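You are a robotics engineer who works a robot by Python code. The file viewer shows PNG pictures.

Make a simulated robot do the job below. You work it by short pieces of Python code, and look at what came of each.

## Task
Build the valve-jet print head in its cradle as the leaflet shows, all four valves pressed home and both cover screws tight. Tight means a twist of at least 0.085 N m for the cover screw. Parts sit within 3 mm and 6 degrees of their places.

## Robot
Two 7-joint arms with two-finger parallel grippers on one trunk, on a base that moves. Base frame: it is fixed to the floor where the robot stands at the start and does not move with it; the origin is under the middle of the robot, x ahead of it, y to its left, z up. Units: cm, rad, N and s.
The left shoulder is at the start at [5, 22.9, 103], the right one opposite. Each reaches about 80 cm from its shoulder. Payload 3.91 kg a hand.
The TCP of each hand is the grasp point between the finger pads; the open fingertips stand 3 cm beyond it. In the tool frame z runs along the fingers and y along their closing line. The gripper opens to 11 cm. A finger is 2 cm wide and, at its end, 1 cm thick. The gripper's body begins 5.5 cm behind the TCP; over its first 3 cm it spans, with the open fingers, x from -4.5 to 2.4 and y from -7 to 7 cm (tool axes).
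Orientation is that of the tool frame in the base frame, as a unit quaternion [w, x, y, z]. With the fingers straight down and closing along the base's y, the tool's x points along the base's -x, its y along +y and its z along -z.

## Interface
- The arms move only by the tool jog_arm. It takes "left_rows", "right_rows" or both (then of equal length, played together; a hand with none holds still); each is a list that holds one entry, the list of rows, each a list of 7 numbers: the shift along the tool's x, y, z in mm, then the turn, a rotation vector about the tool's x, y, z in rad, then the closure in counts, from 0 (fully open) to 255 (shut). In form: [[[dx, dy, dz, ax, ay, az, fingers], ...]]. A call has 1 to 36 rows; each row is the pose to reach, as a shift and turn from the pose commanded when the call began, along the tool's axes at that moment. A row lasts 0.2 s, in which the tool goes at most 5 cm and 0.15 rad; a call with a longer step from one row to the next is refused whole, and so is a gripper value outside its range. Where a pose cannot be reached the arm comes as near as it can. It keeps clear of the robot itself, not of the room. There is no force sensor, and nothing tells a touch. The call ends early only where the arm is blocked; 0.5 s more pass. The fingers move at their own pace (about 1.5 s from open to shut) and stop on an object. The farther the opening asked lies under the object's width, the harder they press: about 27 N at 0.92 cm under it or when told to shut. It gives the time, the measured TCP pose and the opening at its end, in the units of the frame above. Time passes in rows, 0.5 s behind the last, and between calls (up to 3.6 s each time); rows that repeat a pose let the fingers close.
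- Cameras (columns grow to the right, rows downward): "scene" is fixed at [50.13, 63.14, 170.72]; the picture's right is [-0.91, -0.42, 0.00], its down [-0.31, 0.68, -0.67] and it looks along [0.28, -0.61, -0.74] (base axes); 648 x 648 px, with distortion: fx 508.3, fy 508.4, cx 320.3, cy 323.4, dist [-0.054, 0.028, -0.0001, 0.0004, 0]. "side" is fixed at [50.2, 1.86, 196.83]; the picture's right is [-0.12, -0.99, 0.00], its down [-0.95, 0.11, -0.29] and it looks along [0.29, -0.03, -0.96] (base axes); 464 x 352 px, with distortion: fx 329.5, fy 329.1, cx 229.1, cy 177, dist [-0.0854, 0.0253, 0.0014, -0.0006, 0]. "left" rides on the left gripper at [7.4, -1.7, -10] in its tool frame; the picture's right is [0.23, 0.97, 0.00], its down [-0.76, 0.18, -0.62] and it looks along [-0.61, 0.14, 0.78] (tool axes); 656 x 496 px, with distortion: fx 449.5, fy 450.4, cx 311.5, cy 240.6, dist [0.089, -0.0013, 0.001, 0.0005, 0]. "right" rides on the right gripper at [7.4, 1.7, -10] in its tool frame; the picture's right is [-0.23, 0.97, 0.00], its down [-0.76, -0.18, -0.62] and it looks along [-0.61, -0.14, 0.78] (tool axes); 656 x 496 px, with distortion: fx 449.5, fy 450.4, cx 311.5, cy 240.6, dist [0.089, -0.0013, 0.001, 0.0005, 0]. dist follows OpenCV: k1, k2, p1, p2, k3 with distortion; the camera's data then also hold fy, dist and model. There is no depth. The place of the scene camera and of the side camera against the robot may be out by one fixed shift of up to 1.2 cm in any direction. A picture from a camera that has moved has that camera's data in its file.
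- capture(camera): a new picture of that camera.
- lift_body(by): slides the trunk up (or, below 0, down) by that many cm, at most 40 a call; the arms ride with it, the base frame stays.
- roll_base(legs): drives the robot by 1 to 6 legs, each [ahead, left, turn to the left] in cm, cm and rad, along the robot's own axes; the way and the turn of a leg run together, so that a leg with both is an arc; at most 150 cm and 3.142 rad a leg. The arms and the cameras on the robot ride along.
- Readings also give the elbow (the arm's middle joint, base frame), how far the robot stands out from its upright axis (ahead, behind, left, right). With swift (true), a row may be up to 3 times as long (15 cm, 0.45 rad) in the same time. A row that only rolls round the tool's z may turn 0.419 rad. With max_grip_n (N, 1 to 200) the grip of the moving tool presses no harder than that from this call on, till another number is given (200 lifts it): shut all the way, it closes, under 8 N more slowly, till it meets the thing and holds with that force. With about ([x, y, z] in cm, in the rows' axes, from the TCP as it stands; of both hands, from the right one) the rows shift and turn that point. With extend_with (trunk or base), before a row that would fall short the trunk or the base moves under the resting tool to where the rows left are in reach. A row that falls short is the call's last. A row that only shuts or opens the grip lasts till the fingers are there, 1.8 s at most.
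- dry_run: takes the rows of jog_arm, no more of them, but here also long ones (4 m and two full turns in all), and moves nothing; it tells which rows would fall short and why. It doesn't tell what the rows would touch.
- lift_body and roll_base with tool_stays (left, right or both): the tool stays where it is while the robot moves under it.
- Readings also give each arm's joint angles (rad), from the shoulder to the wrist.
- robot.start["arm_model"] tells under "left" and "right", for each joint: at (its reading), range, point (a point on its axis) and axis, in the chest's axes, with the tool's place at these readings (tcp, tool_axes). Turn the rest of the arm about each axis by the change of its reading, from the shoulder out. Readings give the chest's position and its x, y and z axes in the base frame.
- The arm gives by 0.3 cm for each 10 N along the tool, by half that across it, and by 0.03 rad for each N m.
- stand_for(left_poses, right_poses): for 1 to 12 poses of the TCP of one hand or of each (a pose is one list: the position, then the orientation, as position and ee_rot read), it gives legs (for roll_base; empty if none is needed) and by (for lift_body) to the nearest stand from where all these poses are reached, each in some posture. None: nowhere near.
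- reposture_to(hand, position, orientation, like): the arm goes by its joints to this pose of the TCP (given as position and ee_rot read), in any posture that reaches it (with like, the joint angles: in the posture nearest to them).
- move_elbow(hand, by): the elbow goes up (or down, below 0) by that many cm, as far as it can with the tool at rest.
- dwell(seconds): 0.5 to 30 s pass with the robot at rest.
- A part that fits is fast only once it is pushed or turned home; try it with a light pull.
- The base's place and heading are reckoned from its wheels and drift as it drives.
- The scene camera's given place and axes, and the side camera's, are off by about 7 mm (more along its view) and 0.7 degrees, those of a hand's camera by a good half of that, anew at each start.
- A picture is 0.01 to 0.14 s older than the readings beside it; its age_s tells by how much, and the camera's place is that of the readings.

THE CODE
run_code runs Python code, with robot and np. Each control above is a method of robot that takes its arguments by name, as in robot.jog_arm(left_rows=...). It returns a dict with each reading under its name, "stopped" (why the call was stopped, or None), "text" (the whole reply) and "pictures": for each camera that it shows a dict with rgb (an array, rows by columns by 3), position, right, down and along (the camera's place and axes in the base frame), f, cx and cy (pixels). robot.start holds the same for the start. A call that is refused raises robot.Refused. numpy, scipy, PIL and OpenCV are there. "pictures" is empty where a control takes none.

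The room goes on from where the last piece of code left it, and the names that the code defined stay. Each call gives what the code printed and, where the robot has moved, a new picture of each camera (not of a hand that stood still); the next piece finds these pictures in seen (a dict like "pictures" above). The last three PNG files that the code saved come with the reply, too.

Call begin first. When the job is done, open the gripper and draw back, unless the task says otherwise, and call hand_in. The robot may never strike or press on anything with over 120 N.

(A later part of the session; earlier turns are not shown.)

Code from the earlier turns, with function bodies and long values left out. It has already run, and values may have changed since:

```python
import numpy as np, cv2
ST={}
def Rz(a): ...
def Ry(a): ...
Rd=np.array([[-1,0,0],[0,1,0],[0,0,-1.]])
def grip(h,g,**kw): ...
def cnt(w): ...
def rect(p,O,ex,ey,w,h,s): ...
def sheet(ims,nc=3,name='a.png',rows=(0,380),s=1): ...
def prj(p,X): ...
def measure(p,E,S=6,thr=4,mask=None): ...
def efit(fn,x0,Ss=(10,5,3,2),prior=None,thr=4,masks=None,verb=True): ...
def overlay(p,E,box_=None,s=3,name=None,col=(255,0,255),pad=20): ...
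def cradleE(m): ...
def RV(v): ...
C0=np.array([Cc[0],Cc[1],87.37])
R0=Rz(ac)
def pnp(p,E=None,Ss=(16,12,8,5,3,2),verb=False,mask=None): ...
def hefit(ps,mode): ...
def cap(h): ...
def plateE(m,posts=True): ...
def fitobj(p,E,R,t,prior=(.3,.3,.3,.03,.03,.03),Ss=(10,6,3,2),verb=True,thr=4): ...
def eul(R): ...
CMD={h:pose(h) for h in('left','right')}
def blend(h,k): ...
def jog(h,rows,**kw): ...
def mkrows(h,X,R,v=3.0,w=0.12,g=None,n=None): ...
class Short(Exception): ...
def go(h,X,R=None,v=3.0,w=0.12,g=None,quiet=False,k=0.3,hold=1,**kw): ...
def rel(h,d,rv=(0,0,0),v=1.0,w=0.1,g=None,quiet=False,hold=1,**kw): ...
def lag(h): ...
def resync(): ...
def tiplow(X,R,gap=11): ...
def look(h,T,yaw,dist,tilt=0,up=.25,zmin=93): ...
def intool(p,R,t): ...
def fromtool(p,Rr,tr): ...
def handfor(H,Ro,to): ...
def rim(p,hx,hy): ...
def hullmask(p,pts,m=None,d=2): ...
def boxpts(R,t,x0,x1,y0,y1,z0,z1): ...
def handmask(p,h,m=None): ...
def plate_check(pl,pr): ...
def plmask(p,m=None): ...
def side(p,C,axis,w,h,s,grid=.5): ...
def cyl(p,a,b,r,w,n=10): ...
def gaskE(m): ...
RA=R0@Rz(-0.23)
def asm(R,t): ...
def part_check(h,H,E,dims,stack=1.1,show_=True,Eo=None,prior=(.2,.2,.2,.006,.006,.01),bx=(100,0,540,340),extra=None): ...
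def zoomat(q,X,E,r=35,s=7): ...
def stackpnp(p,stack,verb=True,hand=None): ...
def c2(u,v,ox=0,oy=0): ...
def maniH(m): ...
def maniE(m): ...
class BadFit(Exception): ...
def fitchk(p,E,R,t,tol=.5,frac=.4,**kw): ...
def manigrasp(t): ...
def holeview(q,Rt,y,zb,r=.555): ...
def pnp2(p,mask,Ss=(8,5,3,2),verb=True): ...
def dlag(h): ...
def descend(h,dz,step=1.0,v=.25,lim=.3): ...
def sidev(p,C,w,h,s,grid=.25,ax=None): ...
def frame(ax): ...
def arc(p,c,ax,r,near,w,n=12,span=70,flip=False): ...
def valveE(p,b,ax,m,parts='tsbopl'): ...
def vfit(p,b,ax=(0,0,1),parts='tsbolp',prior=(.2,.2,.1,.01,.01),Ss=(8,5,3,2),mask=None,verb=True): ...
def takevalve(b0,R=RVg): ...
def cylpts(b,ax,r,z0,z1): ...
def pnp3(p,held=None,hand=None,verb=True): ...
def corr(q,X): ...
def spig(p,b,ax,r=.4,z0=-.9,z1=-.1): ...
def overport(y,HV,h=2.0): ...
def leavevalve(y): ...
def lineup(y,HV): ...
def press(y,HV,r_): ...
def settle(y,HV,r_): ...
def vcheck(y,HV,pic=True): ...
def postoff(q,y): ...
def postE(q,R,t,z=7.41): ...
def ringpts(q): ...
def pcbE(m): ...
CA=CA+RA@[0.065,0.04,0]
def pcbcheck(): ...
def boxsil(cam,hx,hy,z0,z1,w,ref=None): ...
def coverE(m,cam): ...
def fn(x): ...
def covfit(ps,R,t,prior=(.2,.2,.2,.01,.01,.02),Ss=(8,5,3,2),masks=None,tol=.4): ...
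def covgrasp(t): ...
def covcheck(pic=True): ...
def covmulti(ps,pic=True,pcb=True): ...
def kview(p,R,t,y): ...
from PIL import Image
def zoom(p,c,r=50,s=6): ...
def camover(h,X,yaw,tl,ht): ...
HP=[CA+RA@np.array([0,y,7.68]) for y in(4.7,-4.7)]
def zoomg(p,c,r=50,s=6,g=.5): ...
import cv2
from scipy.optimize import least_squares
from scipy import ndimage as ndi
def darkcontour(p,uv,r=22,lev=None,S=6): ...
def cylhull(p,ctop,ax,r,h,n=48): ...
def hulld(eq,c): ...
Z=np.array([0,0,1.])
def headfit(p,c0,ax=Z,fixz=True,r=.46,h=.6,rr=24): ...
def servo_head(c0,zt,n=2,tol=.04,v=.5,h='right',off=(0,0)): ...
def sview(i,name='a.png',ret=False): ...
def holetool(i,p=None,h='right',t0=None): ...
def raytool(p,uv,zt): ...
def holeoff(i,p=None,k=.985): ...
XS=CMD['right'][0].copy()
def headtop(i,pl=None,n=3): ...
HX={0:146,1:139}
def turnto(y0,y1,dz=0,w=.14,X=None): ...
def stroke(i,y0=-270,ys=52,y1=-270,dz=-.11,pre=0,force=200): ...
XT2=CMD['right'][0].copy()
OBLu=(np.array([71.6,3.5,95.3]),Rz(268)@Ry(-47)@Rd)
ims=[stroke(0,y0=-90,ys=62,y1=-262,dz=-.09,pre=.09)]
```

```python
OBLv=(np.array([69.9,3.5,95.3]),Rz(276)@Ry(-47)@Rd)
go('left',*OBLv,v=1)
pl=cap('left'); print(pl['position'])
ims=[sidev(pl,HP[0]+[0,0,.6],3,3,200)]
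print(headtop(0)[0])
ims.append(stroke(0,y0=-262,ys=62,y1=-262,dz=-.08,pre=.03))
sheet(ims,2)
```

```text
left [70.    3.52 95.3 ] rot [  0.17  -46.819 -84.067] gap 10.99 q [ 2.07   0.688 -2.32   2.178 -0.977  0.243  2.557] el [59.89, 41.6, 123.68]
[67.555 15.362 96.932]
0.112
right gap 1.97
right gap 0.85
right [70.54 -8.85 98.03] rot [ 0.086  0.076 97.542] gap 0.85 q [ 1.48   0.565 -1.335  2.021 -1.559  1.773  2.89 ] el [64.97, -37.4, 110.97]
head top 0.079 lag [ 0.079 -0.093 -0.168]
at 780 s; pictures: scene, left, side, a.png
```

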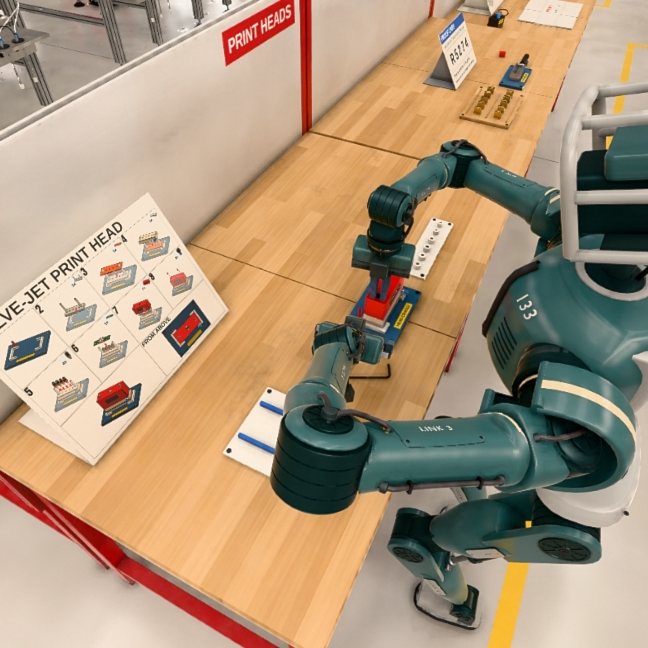

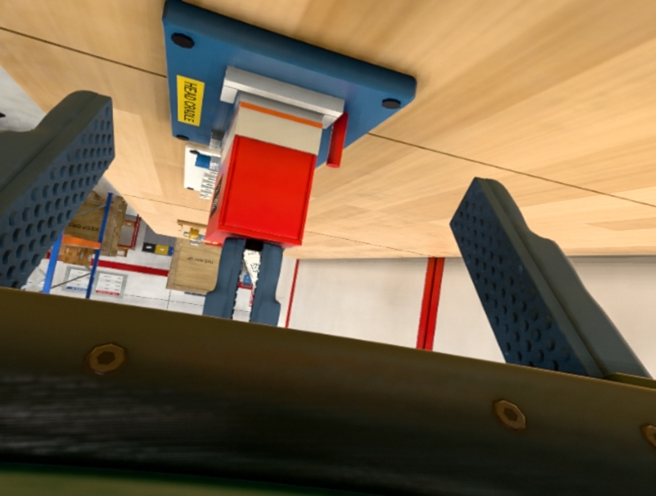

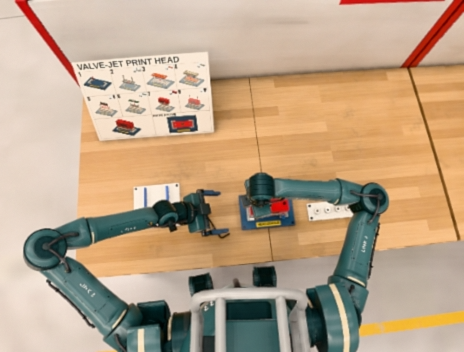

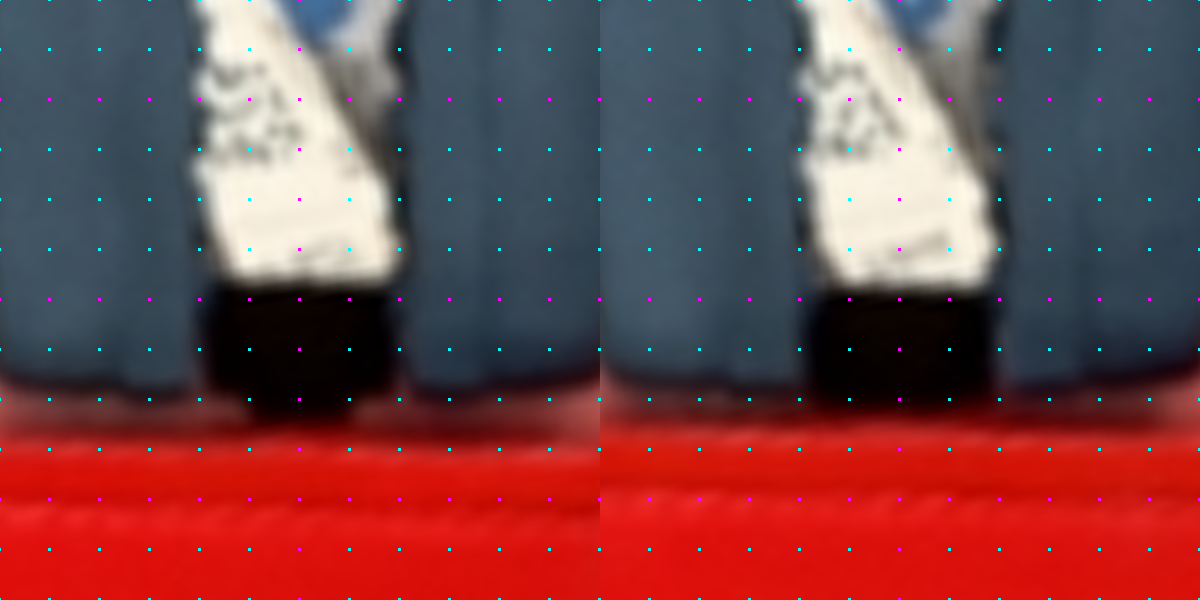

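```python
pa=cap('left')
grip('right',cnt(2.0))
pb=cap('left')
print(headtop(0)[0])
sheet([sidev(q,HP[0]+[0,1.3,-3.3],7,10,85,grid=1) for q in(pl,pa,pb)],3)
```

```text
right gap 1.94
0.073
at 781 s; pictures: scene, right, side, a.png
```

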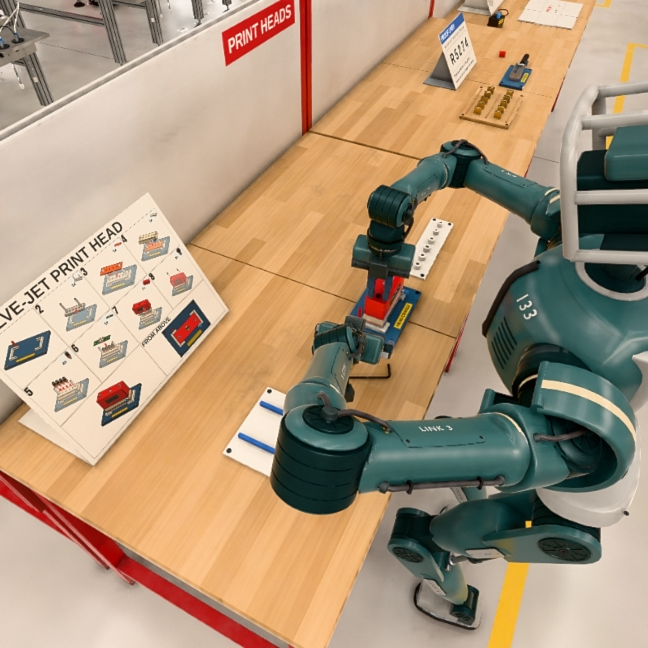

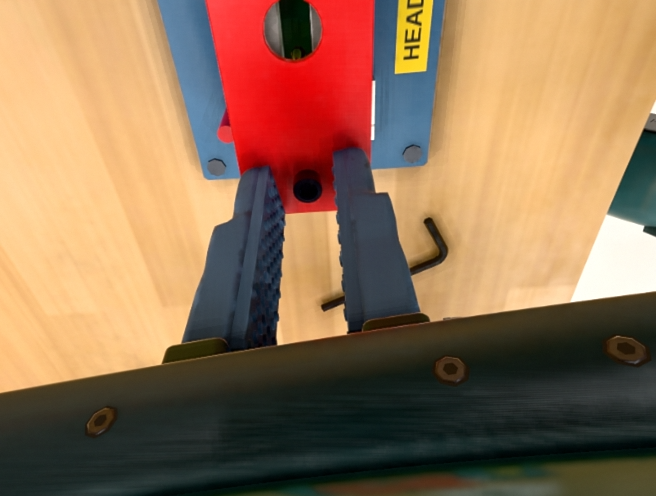

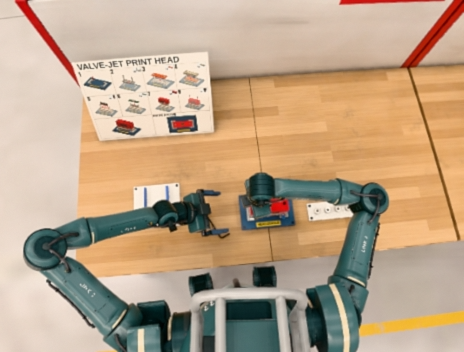

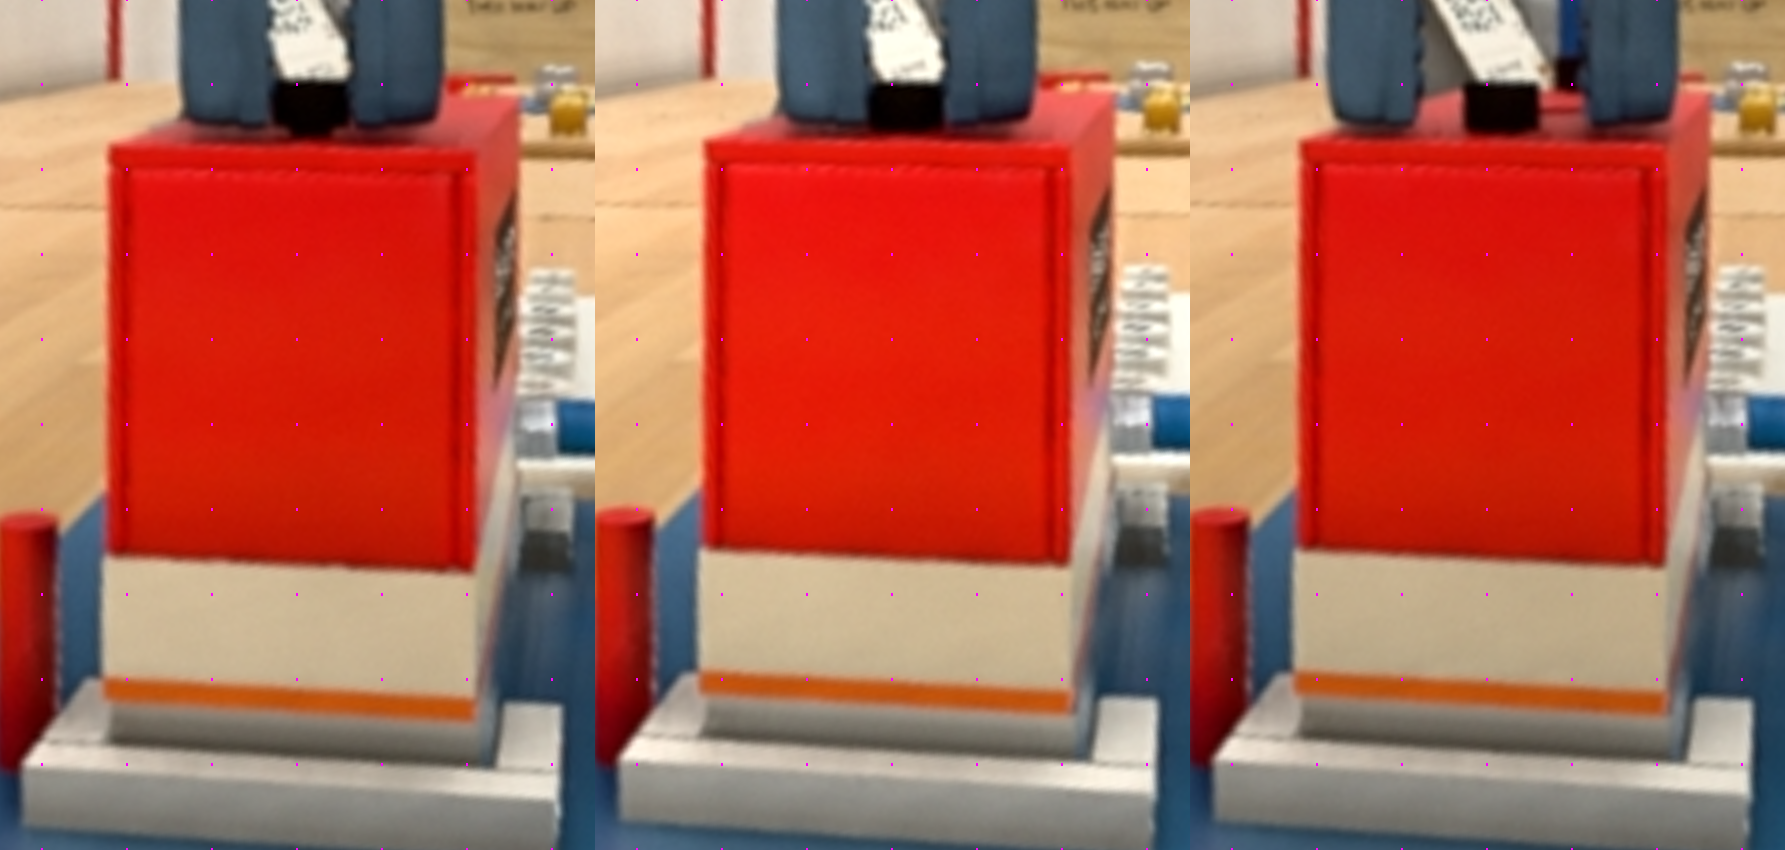

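```python
def edge1(pr_,a,b):
    hi=pr_[a:a+6].mean(); lo=pr_[b-6:b].mean(); return a+((pr_[a:b]-lo)/(hi-lo)).sum()
def relh(i,n=4):
    o=[]
    for k in range(n):
        q=cap('left'); C=HP[i]+[0,0,-2]; v=q['position']-C; e1=np.cross(Z,v); e1/=np.linalg.norm(e1)
        A=rect(q,C,e1,Z,4,9,100).astype(float); cx=HX[i]+50
        pr_=A[:,cx-18:cx+18,0].mean(1); j=np.argmax(pr_[140:]<35)+140; yt=edge1(pr_,j-22,j+14)
        g=A[:,130:270,1].mean(1); j=np.argmax(g[650:]>110)+650; yb=edge1(g,j-22,j+22)
        o.append((yb-yt)/100)
    return round(float(np.mean(o)),3),round(float(np.std(o)),3)
print(relh(0))
def tighten(i,y0,ys,y1,dz=0,pre=0,force=200,w=.08):
    if ST['right_finger_gap']<1.5: grip('right',cnt(2.0))
    if pre: rel('right',[0,0,pre],v=.1,quiet=True)
    turnto(y0,ys); grip('right',255,max_grip_n=force)
    ym=y1+180
    turnto(ys,ym,dz,w=w); print('mid',relh(i),dlag('right'),lag('right'))
    turnto(ym,y1,0,w=w); print('end',relh(i),dlag('right'),lag('right')); 
    return cap('left')
pc=tighten(0,-262,62,-262,dz=-.03)
sheet([sidev(q,HP[0]+[0,0,.6],3,3,200) for q in(pb,pc)],2)
```

```text
(5.94, 0.0)
right gap 0.89
right at [70.48 -8.77 98.02] meas-cmd [ 0.019 -0.013 -0.148] [0.16 0.01 0.03] gap 0.89
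mid (5.891, 0.0) [ 0.019 -0.013 -0.148] None
right at [70.48 -8.82 98.07] meas-cmd [ 0.019 -0.063 -0.098] [0.08 0.09 0.03] gap 0.88
end (5.885, 0.0) [ 0.019 -0.063 -0.098] None
at 807 s; pictures: scene, right, side, a.png
```

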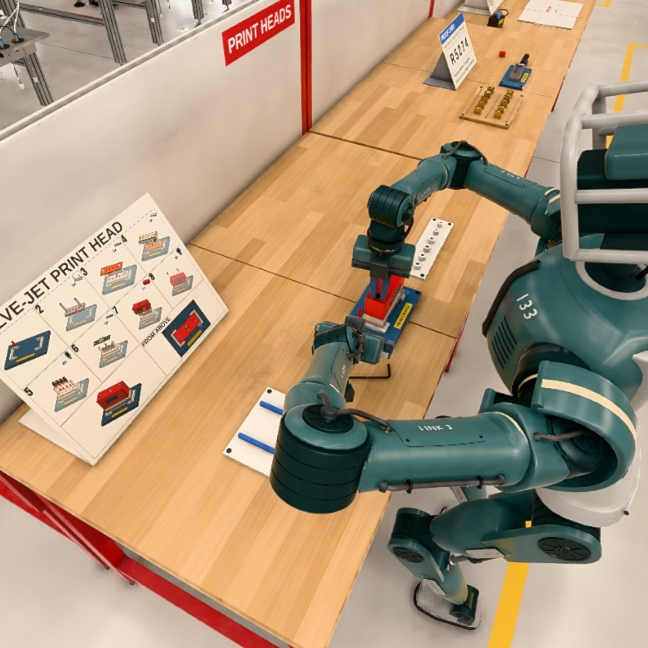

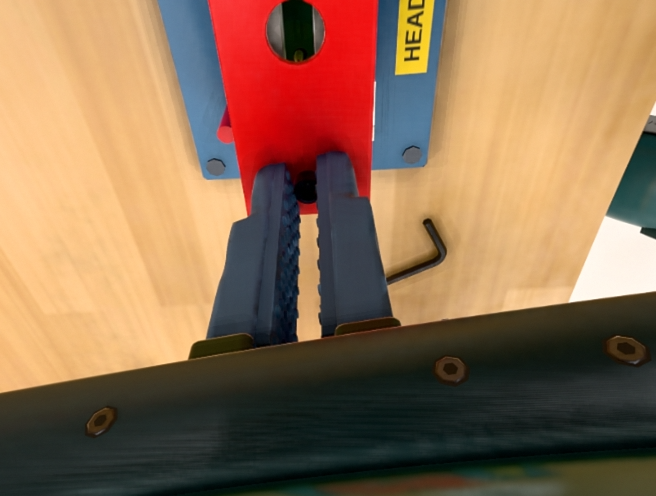

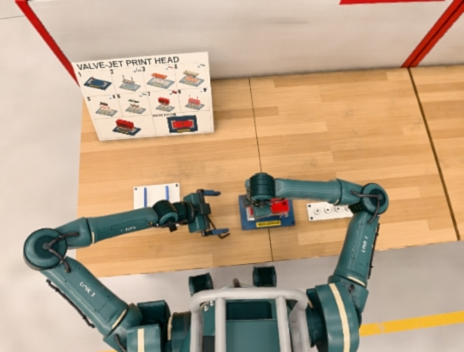

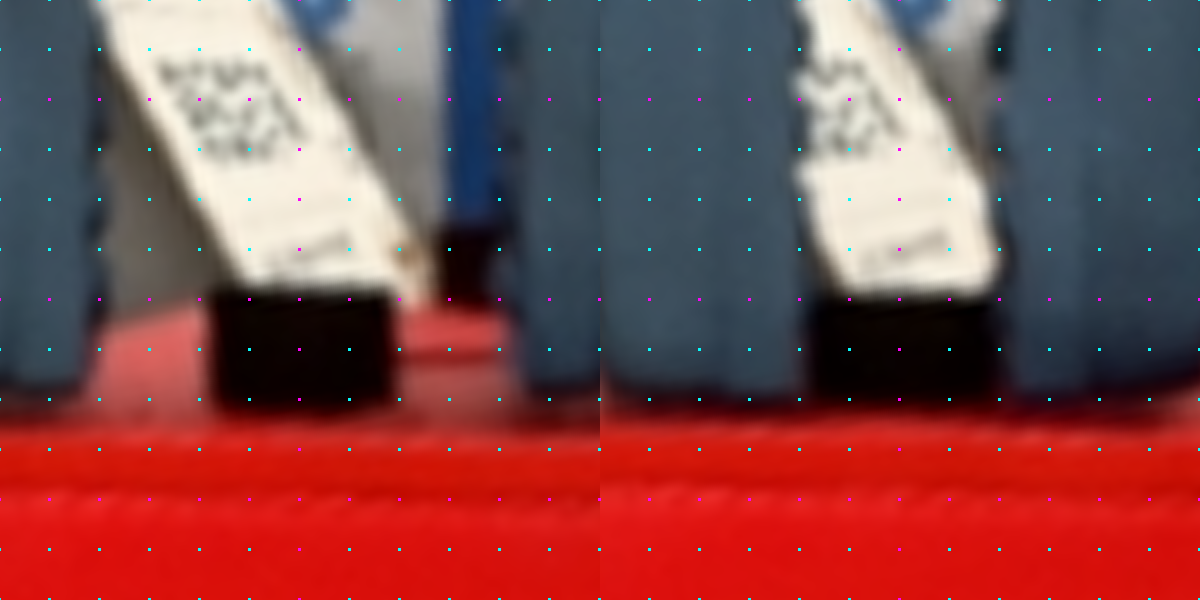

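```python
def planepts(p,zb=85.95,zc=87.15,step=2):
    H,W=p['rgb'].shape[:2]; 
    gx,gy=np.meshgrid(np.arange(45,100,.09),np.arange(-40,20,.09)); P=np.c_[gx.ravel(),gy.ravel(),np.full(gx.size,zb)]
    loc=(P-C0)@R0; inc=(np.abs(loc[:,0])<5.6)&(np.abs(loc[:,1])<9.2)
    P[inc,2]=zc
    P=P[((P-p['position'])@np.array(p['along']))>5]; 
    d=(P-p['position']); a=d@np.array(p['along']); ok=(np.abs(d@np.array(p['right']))/a<.75)&(np.abs(d@np.array(p['down']))/a<.6); P=P[ok]
    uv=np.array(prj(p,P)); ok=(uv[:,0]>6)&(uv[:,0]<W-7)&(uv[:,1]>6)&(uv[:,1]<H-7); P,uv=P[ok],uv[ok]
    m=np.zeros((H,W),np.uint8)
    cv2.fillPoly(m,[np.array([[0,385],[150,355],[205,215],[235,145],[375,135],[405,190],[440,305],[656,280],[656,496],[0,496]],np.int32)],1)
    hull=cv2.convexHull(np.array(prj(p,boxpts(RA,CA+[.05,-.08,-.22],-2.5,2.5,-6.3,6.3,0.3,8.3))).astype(np.int32)); cv2.fillPoly(m,[hull],1)
    ok=m[uv[:,1].astype(int),uv[:,0].astype(int)]==0
    ok&=P[:,0]>58.5
    return P[ok]
def relpose(p,q,P=None):
    P=planepts(p) if P is None else P
    def prep(a):
        g=np.log(a['rgb'].astype(np.float32).mean(2)+15); return ndi.gaussian_filter(g,1.0)-ndi.gaussian_filter(g,6)
    A,B=prep(p),prep(q); uv=np.array(prj(p,P)); a=ndi.map_coordinates(A,uv.T[::-1],order=3)
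    gr=ndi.map_coordinates(ndi.gaussian_gradient_magnitude(A,1),uv.T[::-1],order=1); s=gr>np.percentile(gr,70); P,a=P[s],a[s]
    Bf=ndi.spline_filter(B); X=p['tcp'][0]
    def res(x):
        Q=(P-X-x[:3])@RV(x[3:6])+X
        u=np.array(prj(p,Q)); return np.r_[(ndi.map_coordinates(Bf,u.T[::-1],order=3,prefilter=False,mode='nearest')*x[6]-a)/.02,x[:3]/.3,x[3:6]/.02]
    r=least_squares(res,np.r_[np.zeros(6),1],loss='cauchy',x_scale=[.02]*3+[.001]*3+[.1],diff_step=None,max_nfev=40)
    print('shift',r.x[:3].round(3),'rot deg',np.degrees(r.x[3:6]).round(3),'n',len(a),'res',np.median(np.abs(r.fun)).round(2)); return r.x
pg=cap('right')
grip('right',cnt(1.6))
po=cap('right')
x=relpose(pg,po)
print(relh(0))
im=pg['rgb'].copy(); uv=np.array(prj(pg,planepts(pg))).astype(int)[::7]; im[uv[:,1],uv[:,0]]=(255,0,255); Image.fromarray(np.hstack([im,po['rgb']])).save('a.png')
```

```text
right gap 1.58
shift [-0.003 -0.004 -0.016] rot deg [ 0.096 -0.009 -0.185] n 14696 res 0.13
(5.896, 0.001)
at 809 s; pictures: scene, right, side, a.png
```

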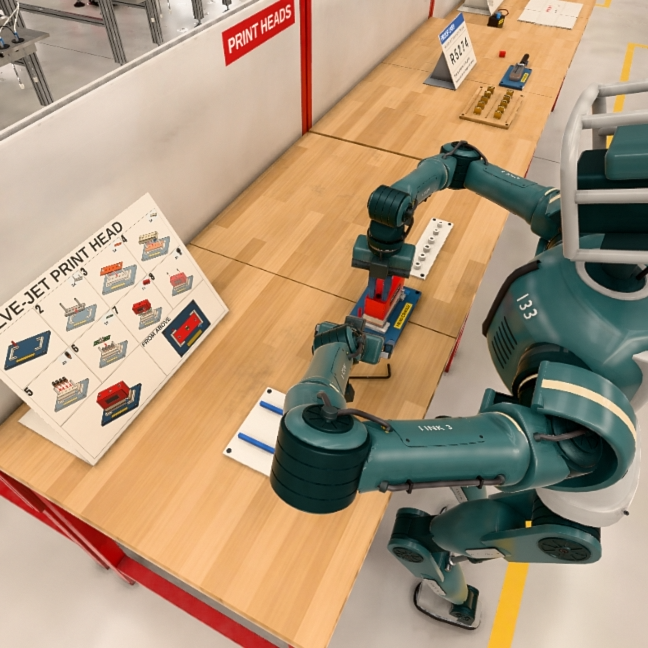

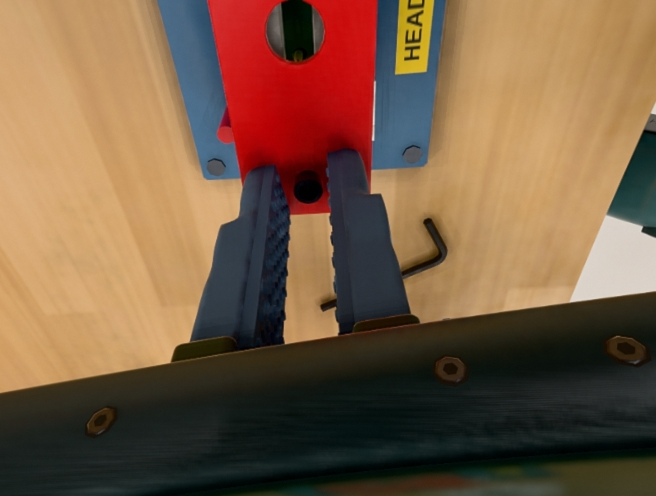

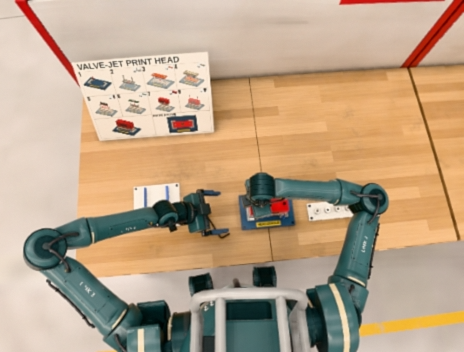

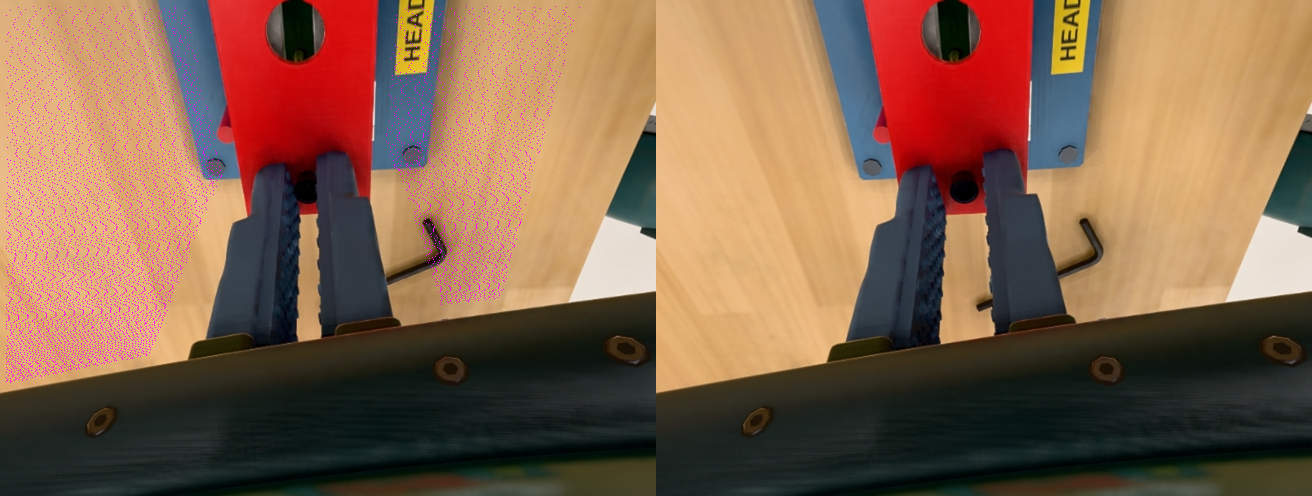

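```python
def windup(y1,span=60,w=.14,force=200,closed=True):
    turnto(y1,y1+span)
    if closed: grip('right',255,max_grip_n=force)
    turnto(y1+span,y1,w=w)
    a=cap('right'); 
    grip('right',cnt(1.7 if closed else 2.3))
    b=cap('right'); x=relpose(a,b); print('twist N m',round(-x[5]/.03,3))
    if not closed: grip('right',cnt(1.7))
    return a,b
a,b=windup(-262,closed=False)
a,b=windup(-262)
print(relh(0,1))
a,b=windup(-262,span=120,w=.38)
print(relh(0,1))
```

```text
right gap 2.29
shift [0.017 0.007 0.015] rot deg [-0.08   0.058  0.373] n 14678 res 0.16
twist N m -0.217
right gap 1.68
right gap 0.88
right gap 1.63
shift [-0.016 -0.014 -0.016] rot deg [ 0.113 -0.048 -0.235] n 14892 res 0.13
twist N m 0.136
(5.882, 0.0)
right gap 0.87
right gap 1.63
shift [-0.004 -0.015 -0.013] rot deg [ 0.062 -0.03  -0.086] n 14946 res 0.12
twist N m 0.05
(5.887, 0.0)
at 828 s; pictures: scene, side
```

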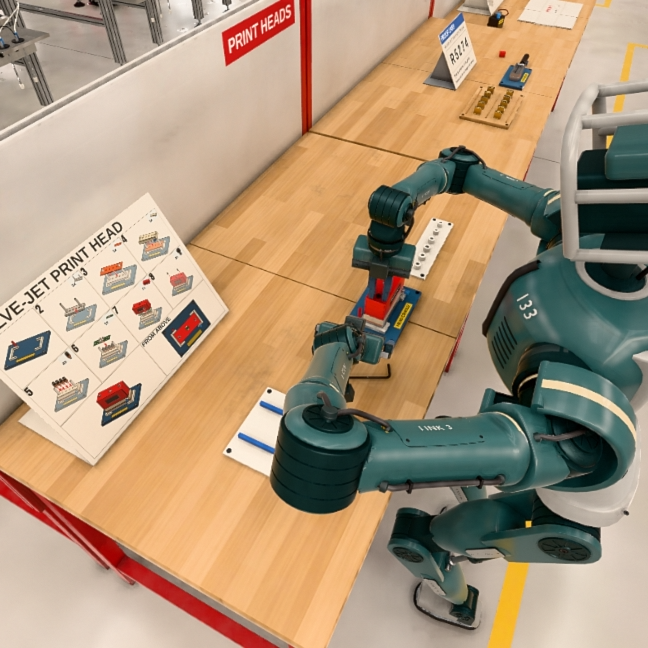

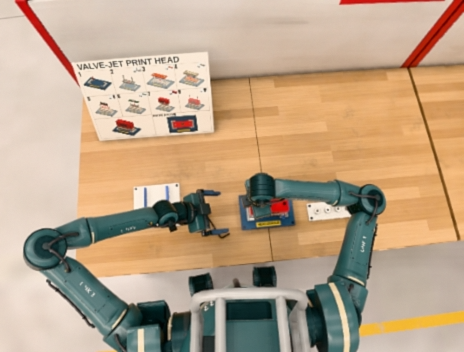

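```python
def windup(y1,span=60,w=.08,force=200,closed=True,rest=3):
    turnto(y1,y1+span)
    if closed: grip('right',255,max_grip_n=force)
    turnto(y1+span,y1,w=w); robot.dwell(seconds=rest)
    a=cap('right'); 
    grip('right',cnt(1.7 if closed else 2.3)); robot.dwell(seconds=1.5)
    b=cap('right'); x=relpose(a,b); print('closed' if closed else 'control','twist N m',round(-x[5]/.03,3))
    if not closed: grip('right',cnt(1.7))
    return a,b
for cl in(False,True,False,True): a,b=windup(-262,closed=cl)
print(relh(0,1))
```

```text
right gap 2.33
shift [-0.005  0.003 -0.003] rot deg [-0.005 -0.016  0.   ] n 14788 res 0.11
control twist N m -0.0
right gap 1.61
right gap 0.86
right gap 1.65
shift [ 0.001 -0.007 -0.002] rot deg [ 0.025  0.016 -0.005] n 14844 res 0.11
closed twist N m 0.003
right gap 2.33
shift [-0.004  0.005 -0.001] rot deg [-0.019 -0.022 -0.011] n 14586 res 0.12
control twist N m 0.006
right gap 1.64
right gap 0.85
right gap 1.66
shift [ 0.003 -0.     0.006] rot deg [-0.011  0.016  0.003] n 14776 res 0.11
closed twist N m -0.002
(5.885, 0.0)
at 875 s; pictures: scene, side
```

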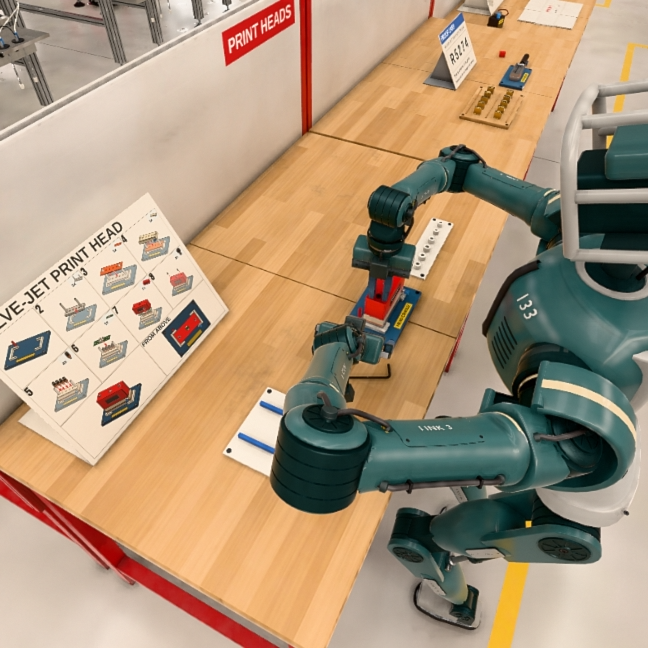

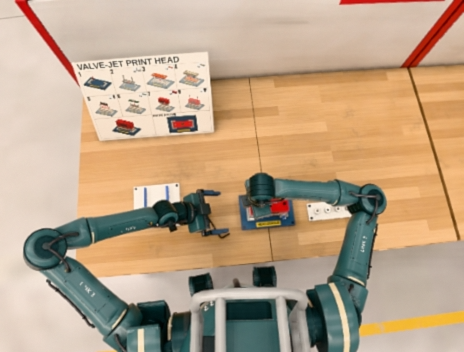

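```python
rel('right',[0,0,.2],v=.1,quiet=True)
grip('right',255,max_grip_n=200); robot.dwell(seconds=1)
a=cap('right'); P=planepts(a); z0=CMD['right'][0][2]
ims=[sidev(cap('left'),HP[0]+[0,0,.6],3,3,150)]
for k in range(7):
    rel('right',[0,0,-.15],v=.15,quiet=True); b=cap('right'); x=relpose(a,b,P); c_=z0-CMD['right'][0][2]
    print('cmd',round(c_,2),'moved',round(-x[2],3),'force N',round((c_+x[2])/.03,1))
    ims.append(sidev(cap('left'),HP[0]+[0,0,.6],3,3,150))
    if -x[2]>.16: break
rel('right',[0,0,c_+x[2]],v=.3,quiet=True)
grip('right',cnt(1.8))
sheet(ims,4)
```

```text
right gap 0.78
shift [-0.002  0.009  0.002] rot deg [-0.04  -0.068 -0.024] n 14930 res 0.11
cmd 0.15 moved -0.002 force N 5.1
shift [0.006 0.006 0.007] rot deg [-0.026 -0.065 -0.017] n 14930 res 0.12
cmd 0.3 moved -0.007 force N 10.2
shift [0.012 0.006 0.006] rot deg [-0.02  -0.092 -0.024] n 14930 res 0.12
cmd 0.45 moved -0.006 force N 15.2
shift [0.014 0.004 0.007] rot deg [-0.002 -0.149 -0.04 ] n 14930 res 0.14
cmd 0.6 moved -0.007 force N 20.2
shift [0.016 0.003 0.006] rot deg [ 0.022 -0.168 -0.051] n 14930 res 0.16
cmd 0.75 moved -0.006 force N 25.2
shift [ 0.007  0.013 -0.063] rot deg [ 0.049 -0.244 -0.069] n 14930 res 0.14
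cmd 0.9 moved 0.063 force N 27.9
shift [ 0.003  0.015 -0.072] rot deg [ 0.044 -0.33  -0.089] n 14930 res 0.15
cmd 1.05 moved 0.072 force N 32.6
right gap 1.77
at 883 s; pictures: scene, side, a.png
```

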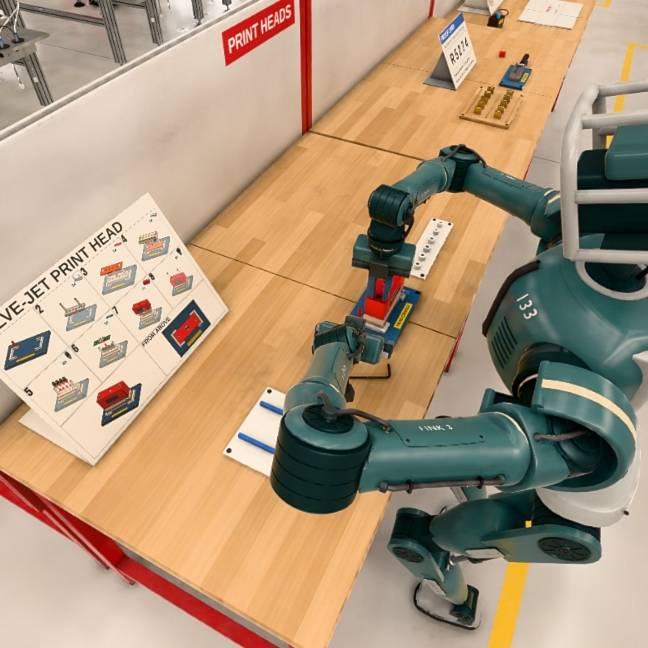

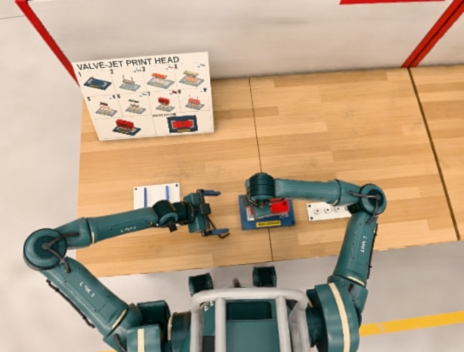

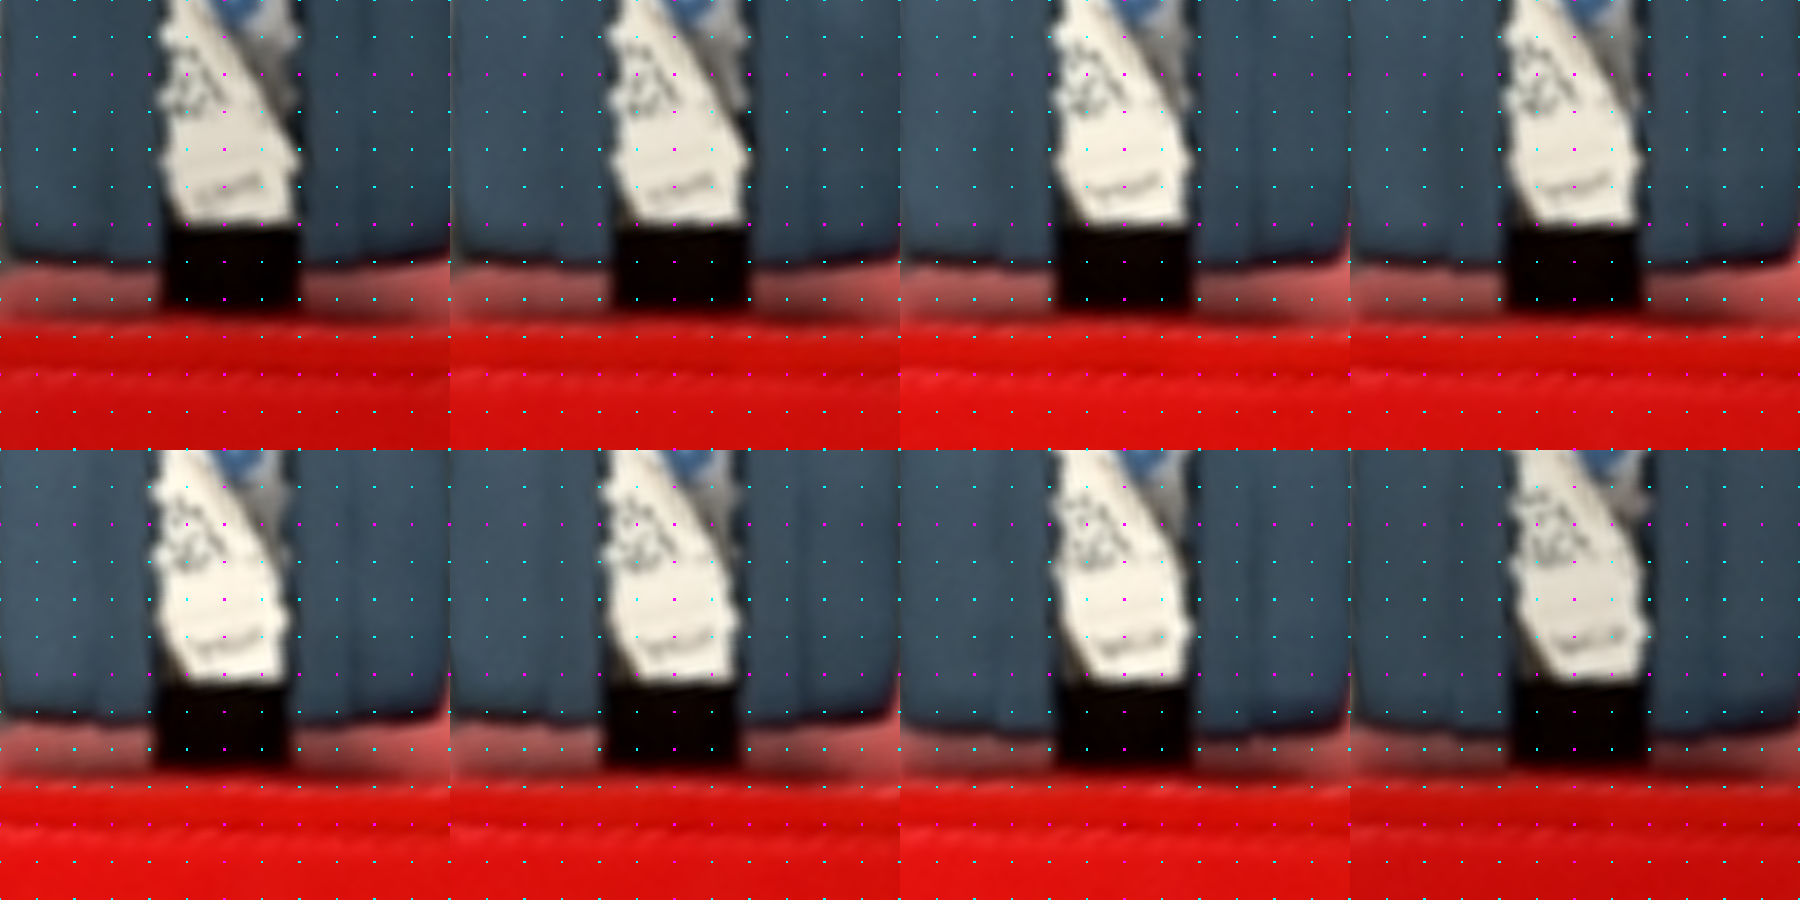

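```python
print(CMD['right'][0])
rel('right',[0,0,-.04],v=.1,quiet=True)
grip('right',255,max_grip_n=9); robot.dwell(seconds=1.5)
a=cap('right'); P=planepts(a); z0=CMD['right'][0][2]
ims=[sidev(cap('left'),HP[0]+[0,0,.6],3,3,150)]
for k in range(7):
    rel('right',[0,0,-.1],v=.1,quiet=True); b=cap('right'); x=relpose(a,b,P); c_=z0-CMD['right'][0][2]
    print('cmd',round(c_,2),'moved',round(-x[2],3),'force N',round((c_+x[2])/.03,1),ST['right_finger_gap'])
    ims.append(sidev(cap('left'),HP[0]+[0,0,.6],3,3,150))
    if -x[2]>.1: break
rel('right',[0,0,c_+x[2]],v=.3,quiet=True)
grip('right',cnt(1.8))
sheet(ims,4)
```

```text
[70.461 -8.757 98.296]
right gap 0.87
shift [-0.001  0.002  0.001] rot deg [-0.01  -0.025  0.004] n 14718 res 0.11
cmd 0.1 moved -0.001 force N 3.4 0.87
shift [-0.     0.017  0.   ] rot deg [-0.074 -0.103 -0.013] n 14718 res 0.14
cmd 0.2 moved -0.0 force N 6.7 0.87
shift [-0.     0.02   0.002] rot deg [-0.084 -0.151 -0.019] n 14718 res 0.14
cmd 0.3 moved -0.002 force N 10.1 0.87
shift [0.012 0.015 0.007] rot deg [-0.059 -0.14  -0.002] n 14718 res 0.15
cmd 0.4 moved -0.007 force N 13.6 0.87
shift [ 0.008  0.018 -0.011] rot deg [-0.057 -0.19  -0.032] n 14718 res 0.15
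cmd 0.5 moved 0.011 force N 16.3 0.87
shift [-0.002  0.013 -0.119] rot deg [ 0.046 -0.22  -0.003] n 14718 res 0.12
cmd 0.6 moved 0.119 force N 16.0 0.88
right gap 1.87
at 891 s; pictures: scene, side, a.png
```

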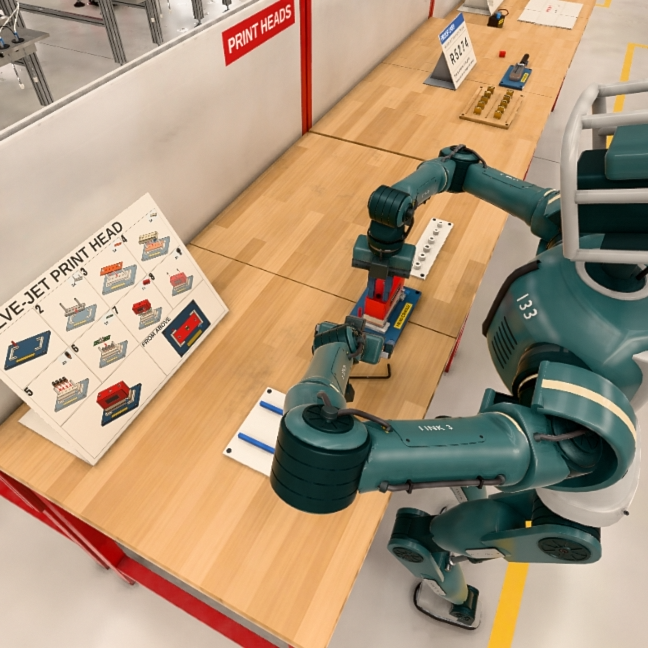

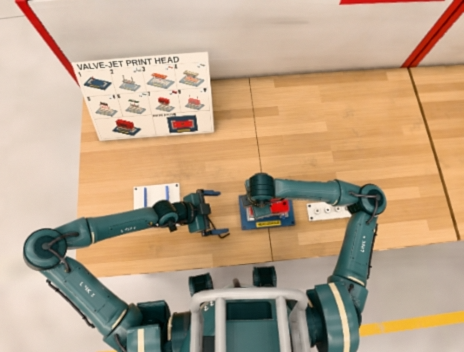

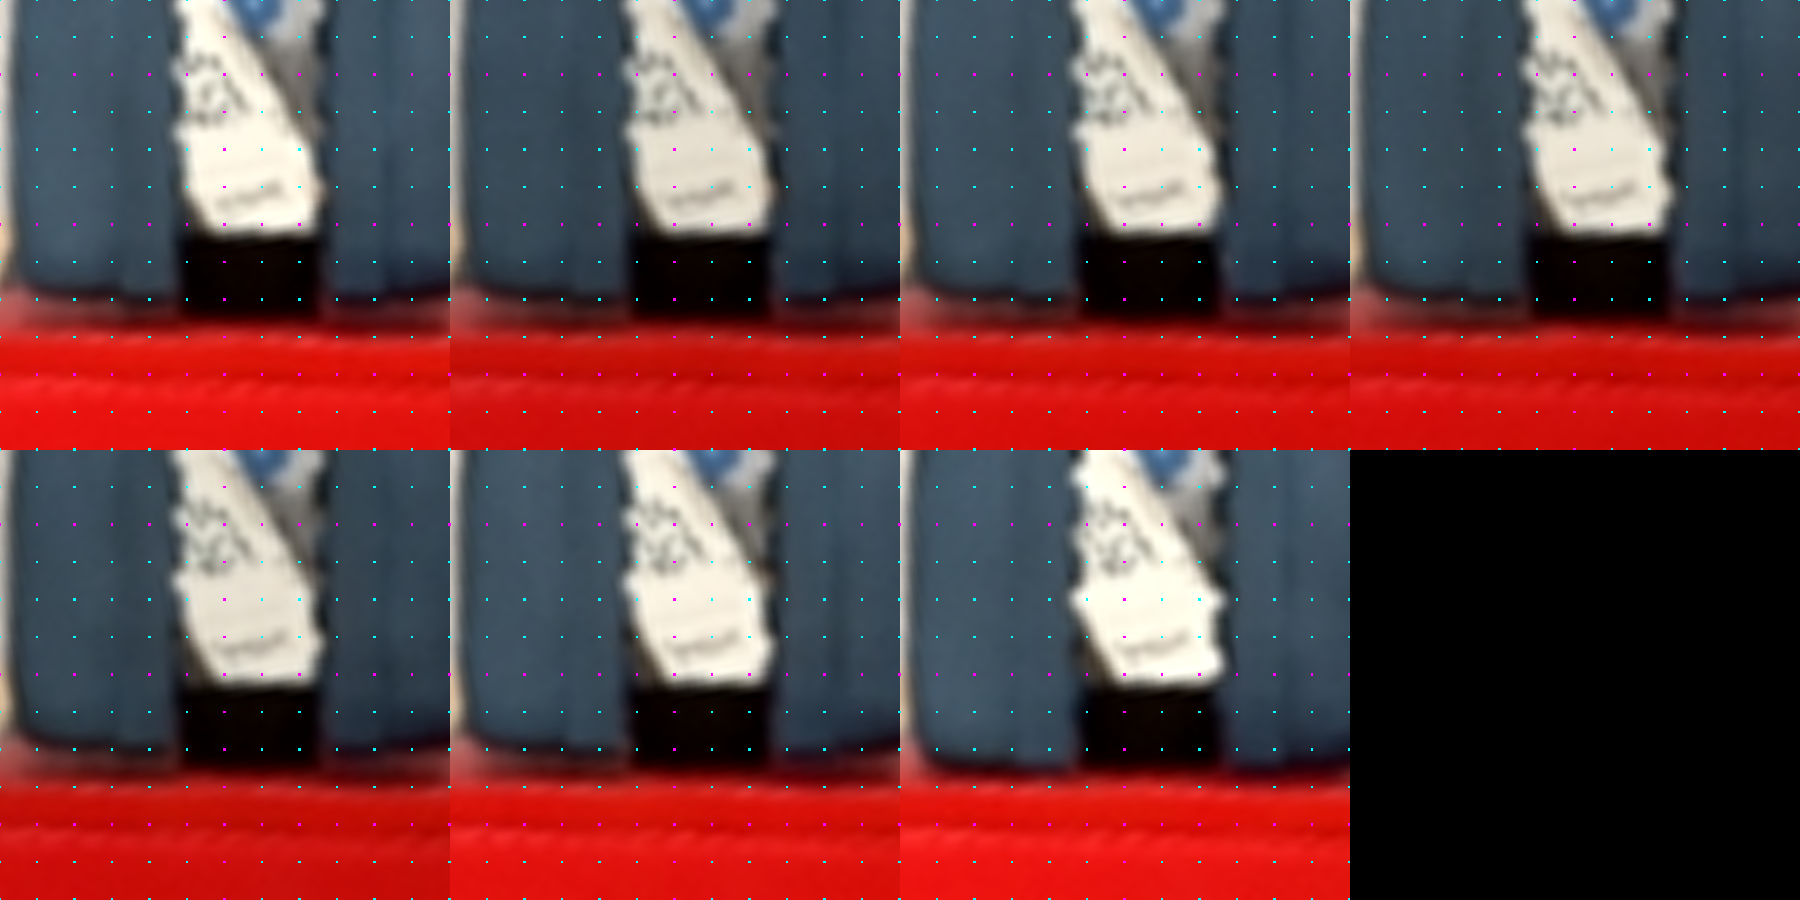

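```python
rel('right',[0,0,.09],v=.1,quiet=True); print(CMD['right'][0])
def lagtest(y1,forces=(0,9,18,200),span=20,w=.03):
    robot.dwell(seconds=2); ref=cap('right'); P=planepts(ref); o=[]
    for f in forces:
        turnto(y1,y1+span,w=.1)
        if f: grip('right',255,max_grip_n=f)
        else: robot.dwell(seconds=1)
        turnto(y1+span,y1,w=w)
        b=cap('right'); x=relpose(ref,b,P); o.append((f,round(np.degrees(x[5]),3),round(b['age_s'],2) if 'age_s' in b else None))
        if f: grip('right',cnt(1.8))
    print(o); return o
o=lagtest(-262,(0,9,18,200,0,9,18,200))
print(relh(0,1))
```

```text
[70.461 -8.757 98.227]
shift [ 0.039 -0.098  0.005] rot deg [0.006 0.017 0.259] n 14775 res 0.13
right gap 0.91
shift [ 0.024 -0.023  0.024] rot deg [-0.046  0.155  0.377] n 14775 res 0.15
right gap 1.87
right gap 0.92
shift [ 0.014 -0.01   0.025] rot deg [-0.111  0.14   0.524] n 14775 res 0.16
right gap 1.85
right gap 0.88
shift [ 0.013 -0.004  0.112] rot deg [-0.139 -0.002  0.382] n 14775 res 0.17
right gap 1.78
shift [ 0.009 -0.032  0.025] rot deg [-0.132 -0.024  0.282] n 14775 res 0.15
right gap 0.91
shift [ 0.005 -0.027  0.026] rot deg [-0.191  0.01   0.452] n 14775 res 0.16
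right gap 1.86
right gap 0.91
shift [-0.008 -0.025  0.01 ] rot deg [-0.112  0.007  0.296] n 14775 res 0.15
right gap 1.87
right gap 0.88
shift [ 0.014 -0.032  0.019] rot deg [-0.01  -0.012  0.593] n 14775 res 0.16
right gap 1.82
[(0, np.float64(0.259), 0.02), (9, np.float64(0.377), 0.05), (18, np.float64(0.524), 0.04), (200, np.float64(0.382), 0.04), (0, np.float64(0.282), 0.05), (9, np.float64(0.452), 0.04), (18, np.float64(0.296), 0.03), (200, np.float64(0.593), 0.05)]
(5.862, 0.0)
at 941 s; pictures: scene, side
```

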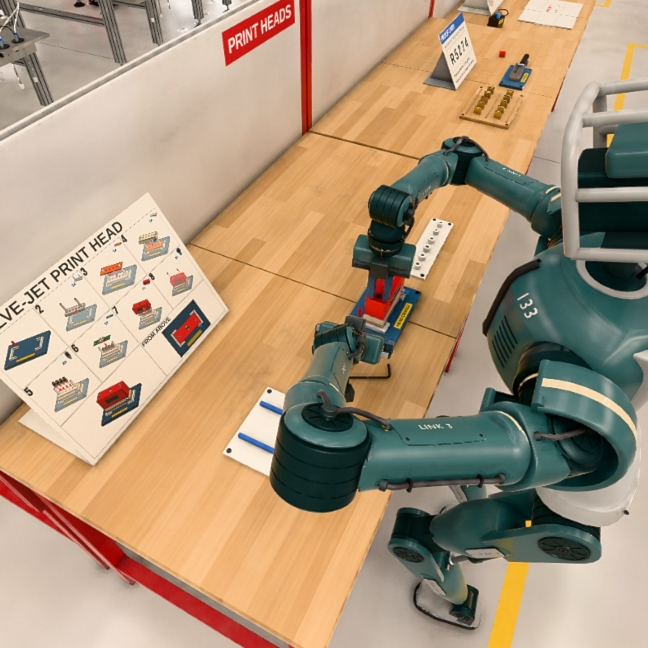

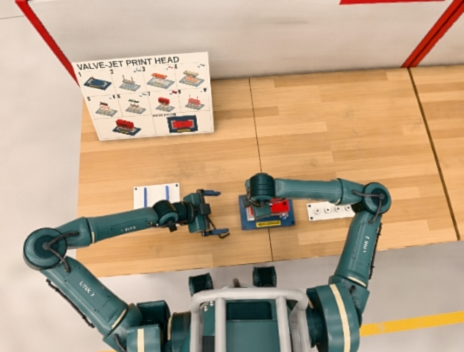

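```python
print(relh(0,1)); pa=cap('left')
pc=tighten(0,-262,20,-262,dz=0)
grip('right',cnt(2.0)); print(relh(0,1)); pb=cap('left')
sheet([sidev(q,HP[0]+[0,0,.6],3,3,200) for q in(pa,pc,pb)],3)
```

```text
(5.862, 0.0)
right gap 0.85
right at [70.43 -8.8  98.01] meas-cmd [-0.031 -0.043 -0.217] [0.08 0.09 0.03] gap 0.86
mid (5.861, 0.0) [-0.031 -0.043 -0.217] None
right at [70.41 -8.87 97.98] meas-cmd [-0.051 -0.113 -0.247] [0.24 0.1  0.19] gap 0.9
end (5.861, 0.0) [-0.051 -0.113 -0.247] None
right gap 1.95
(5.859, 0.0)
at 964 s; pictures: scene, side, a.png
```

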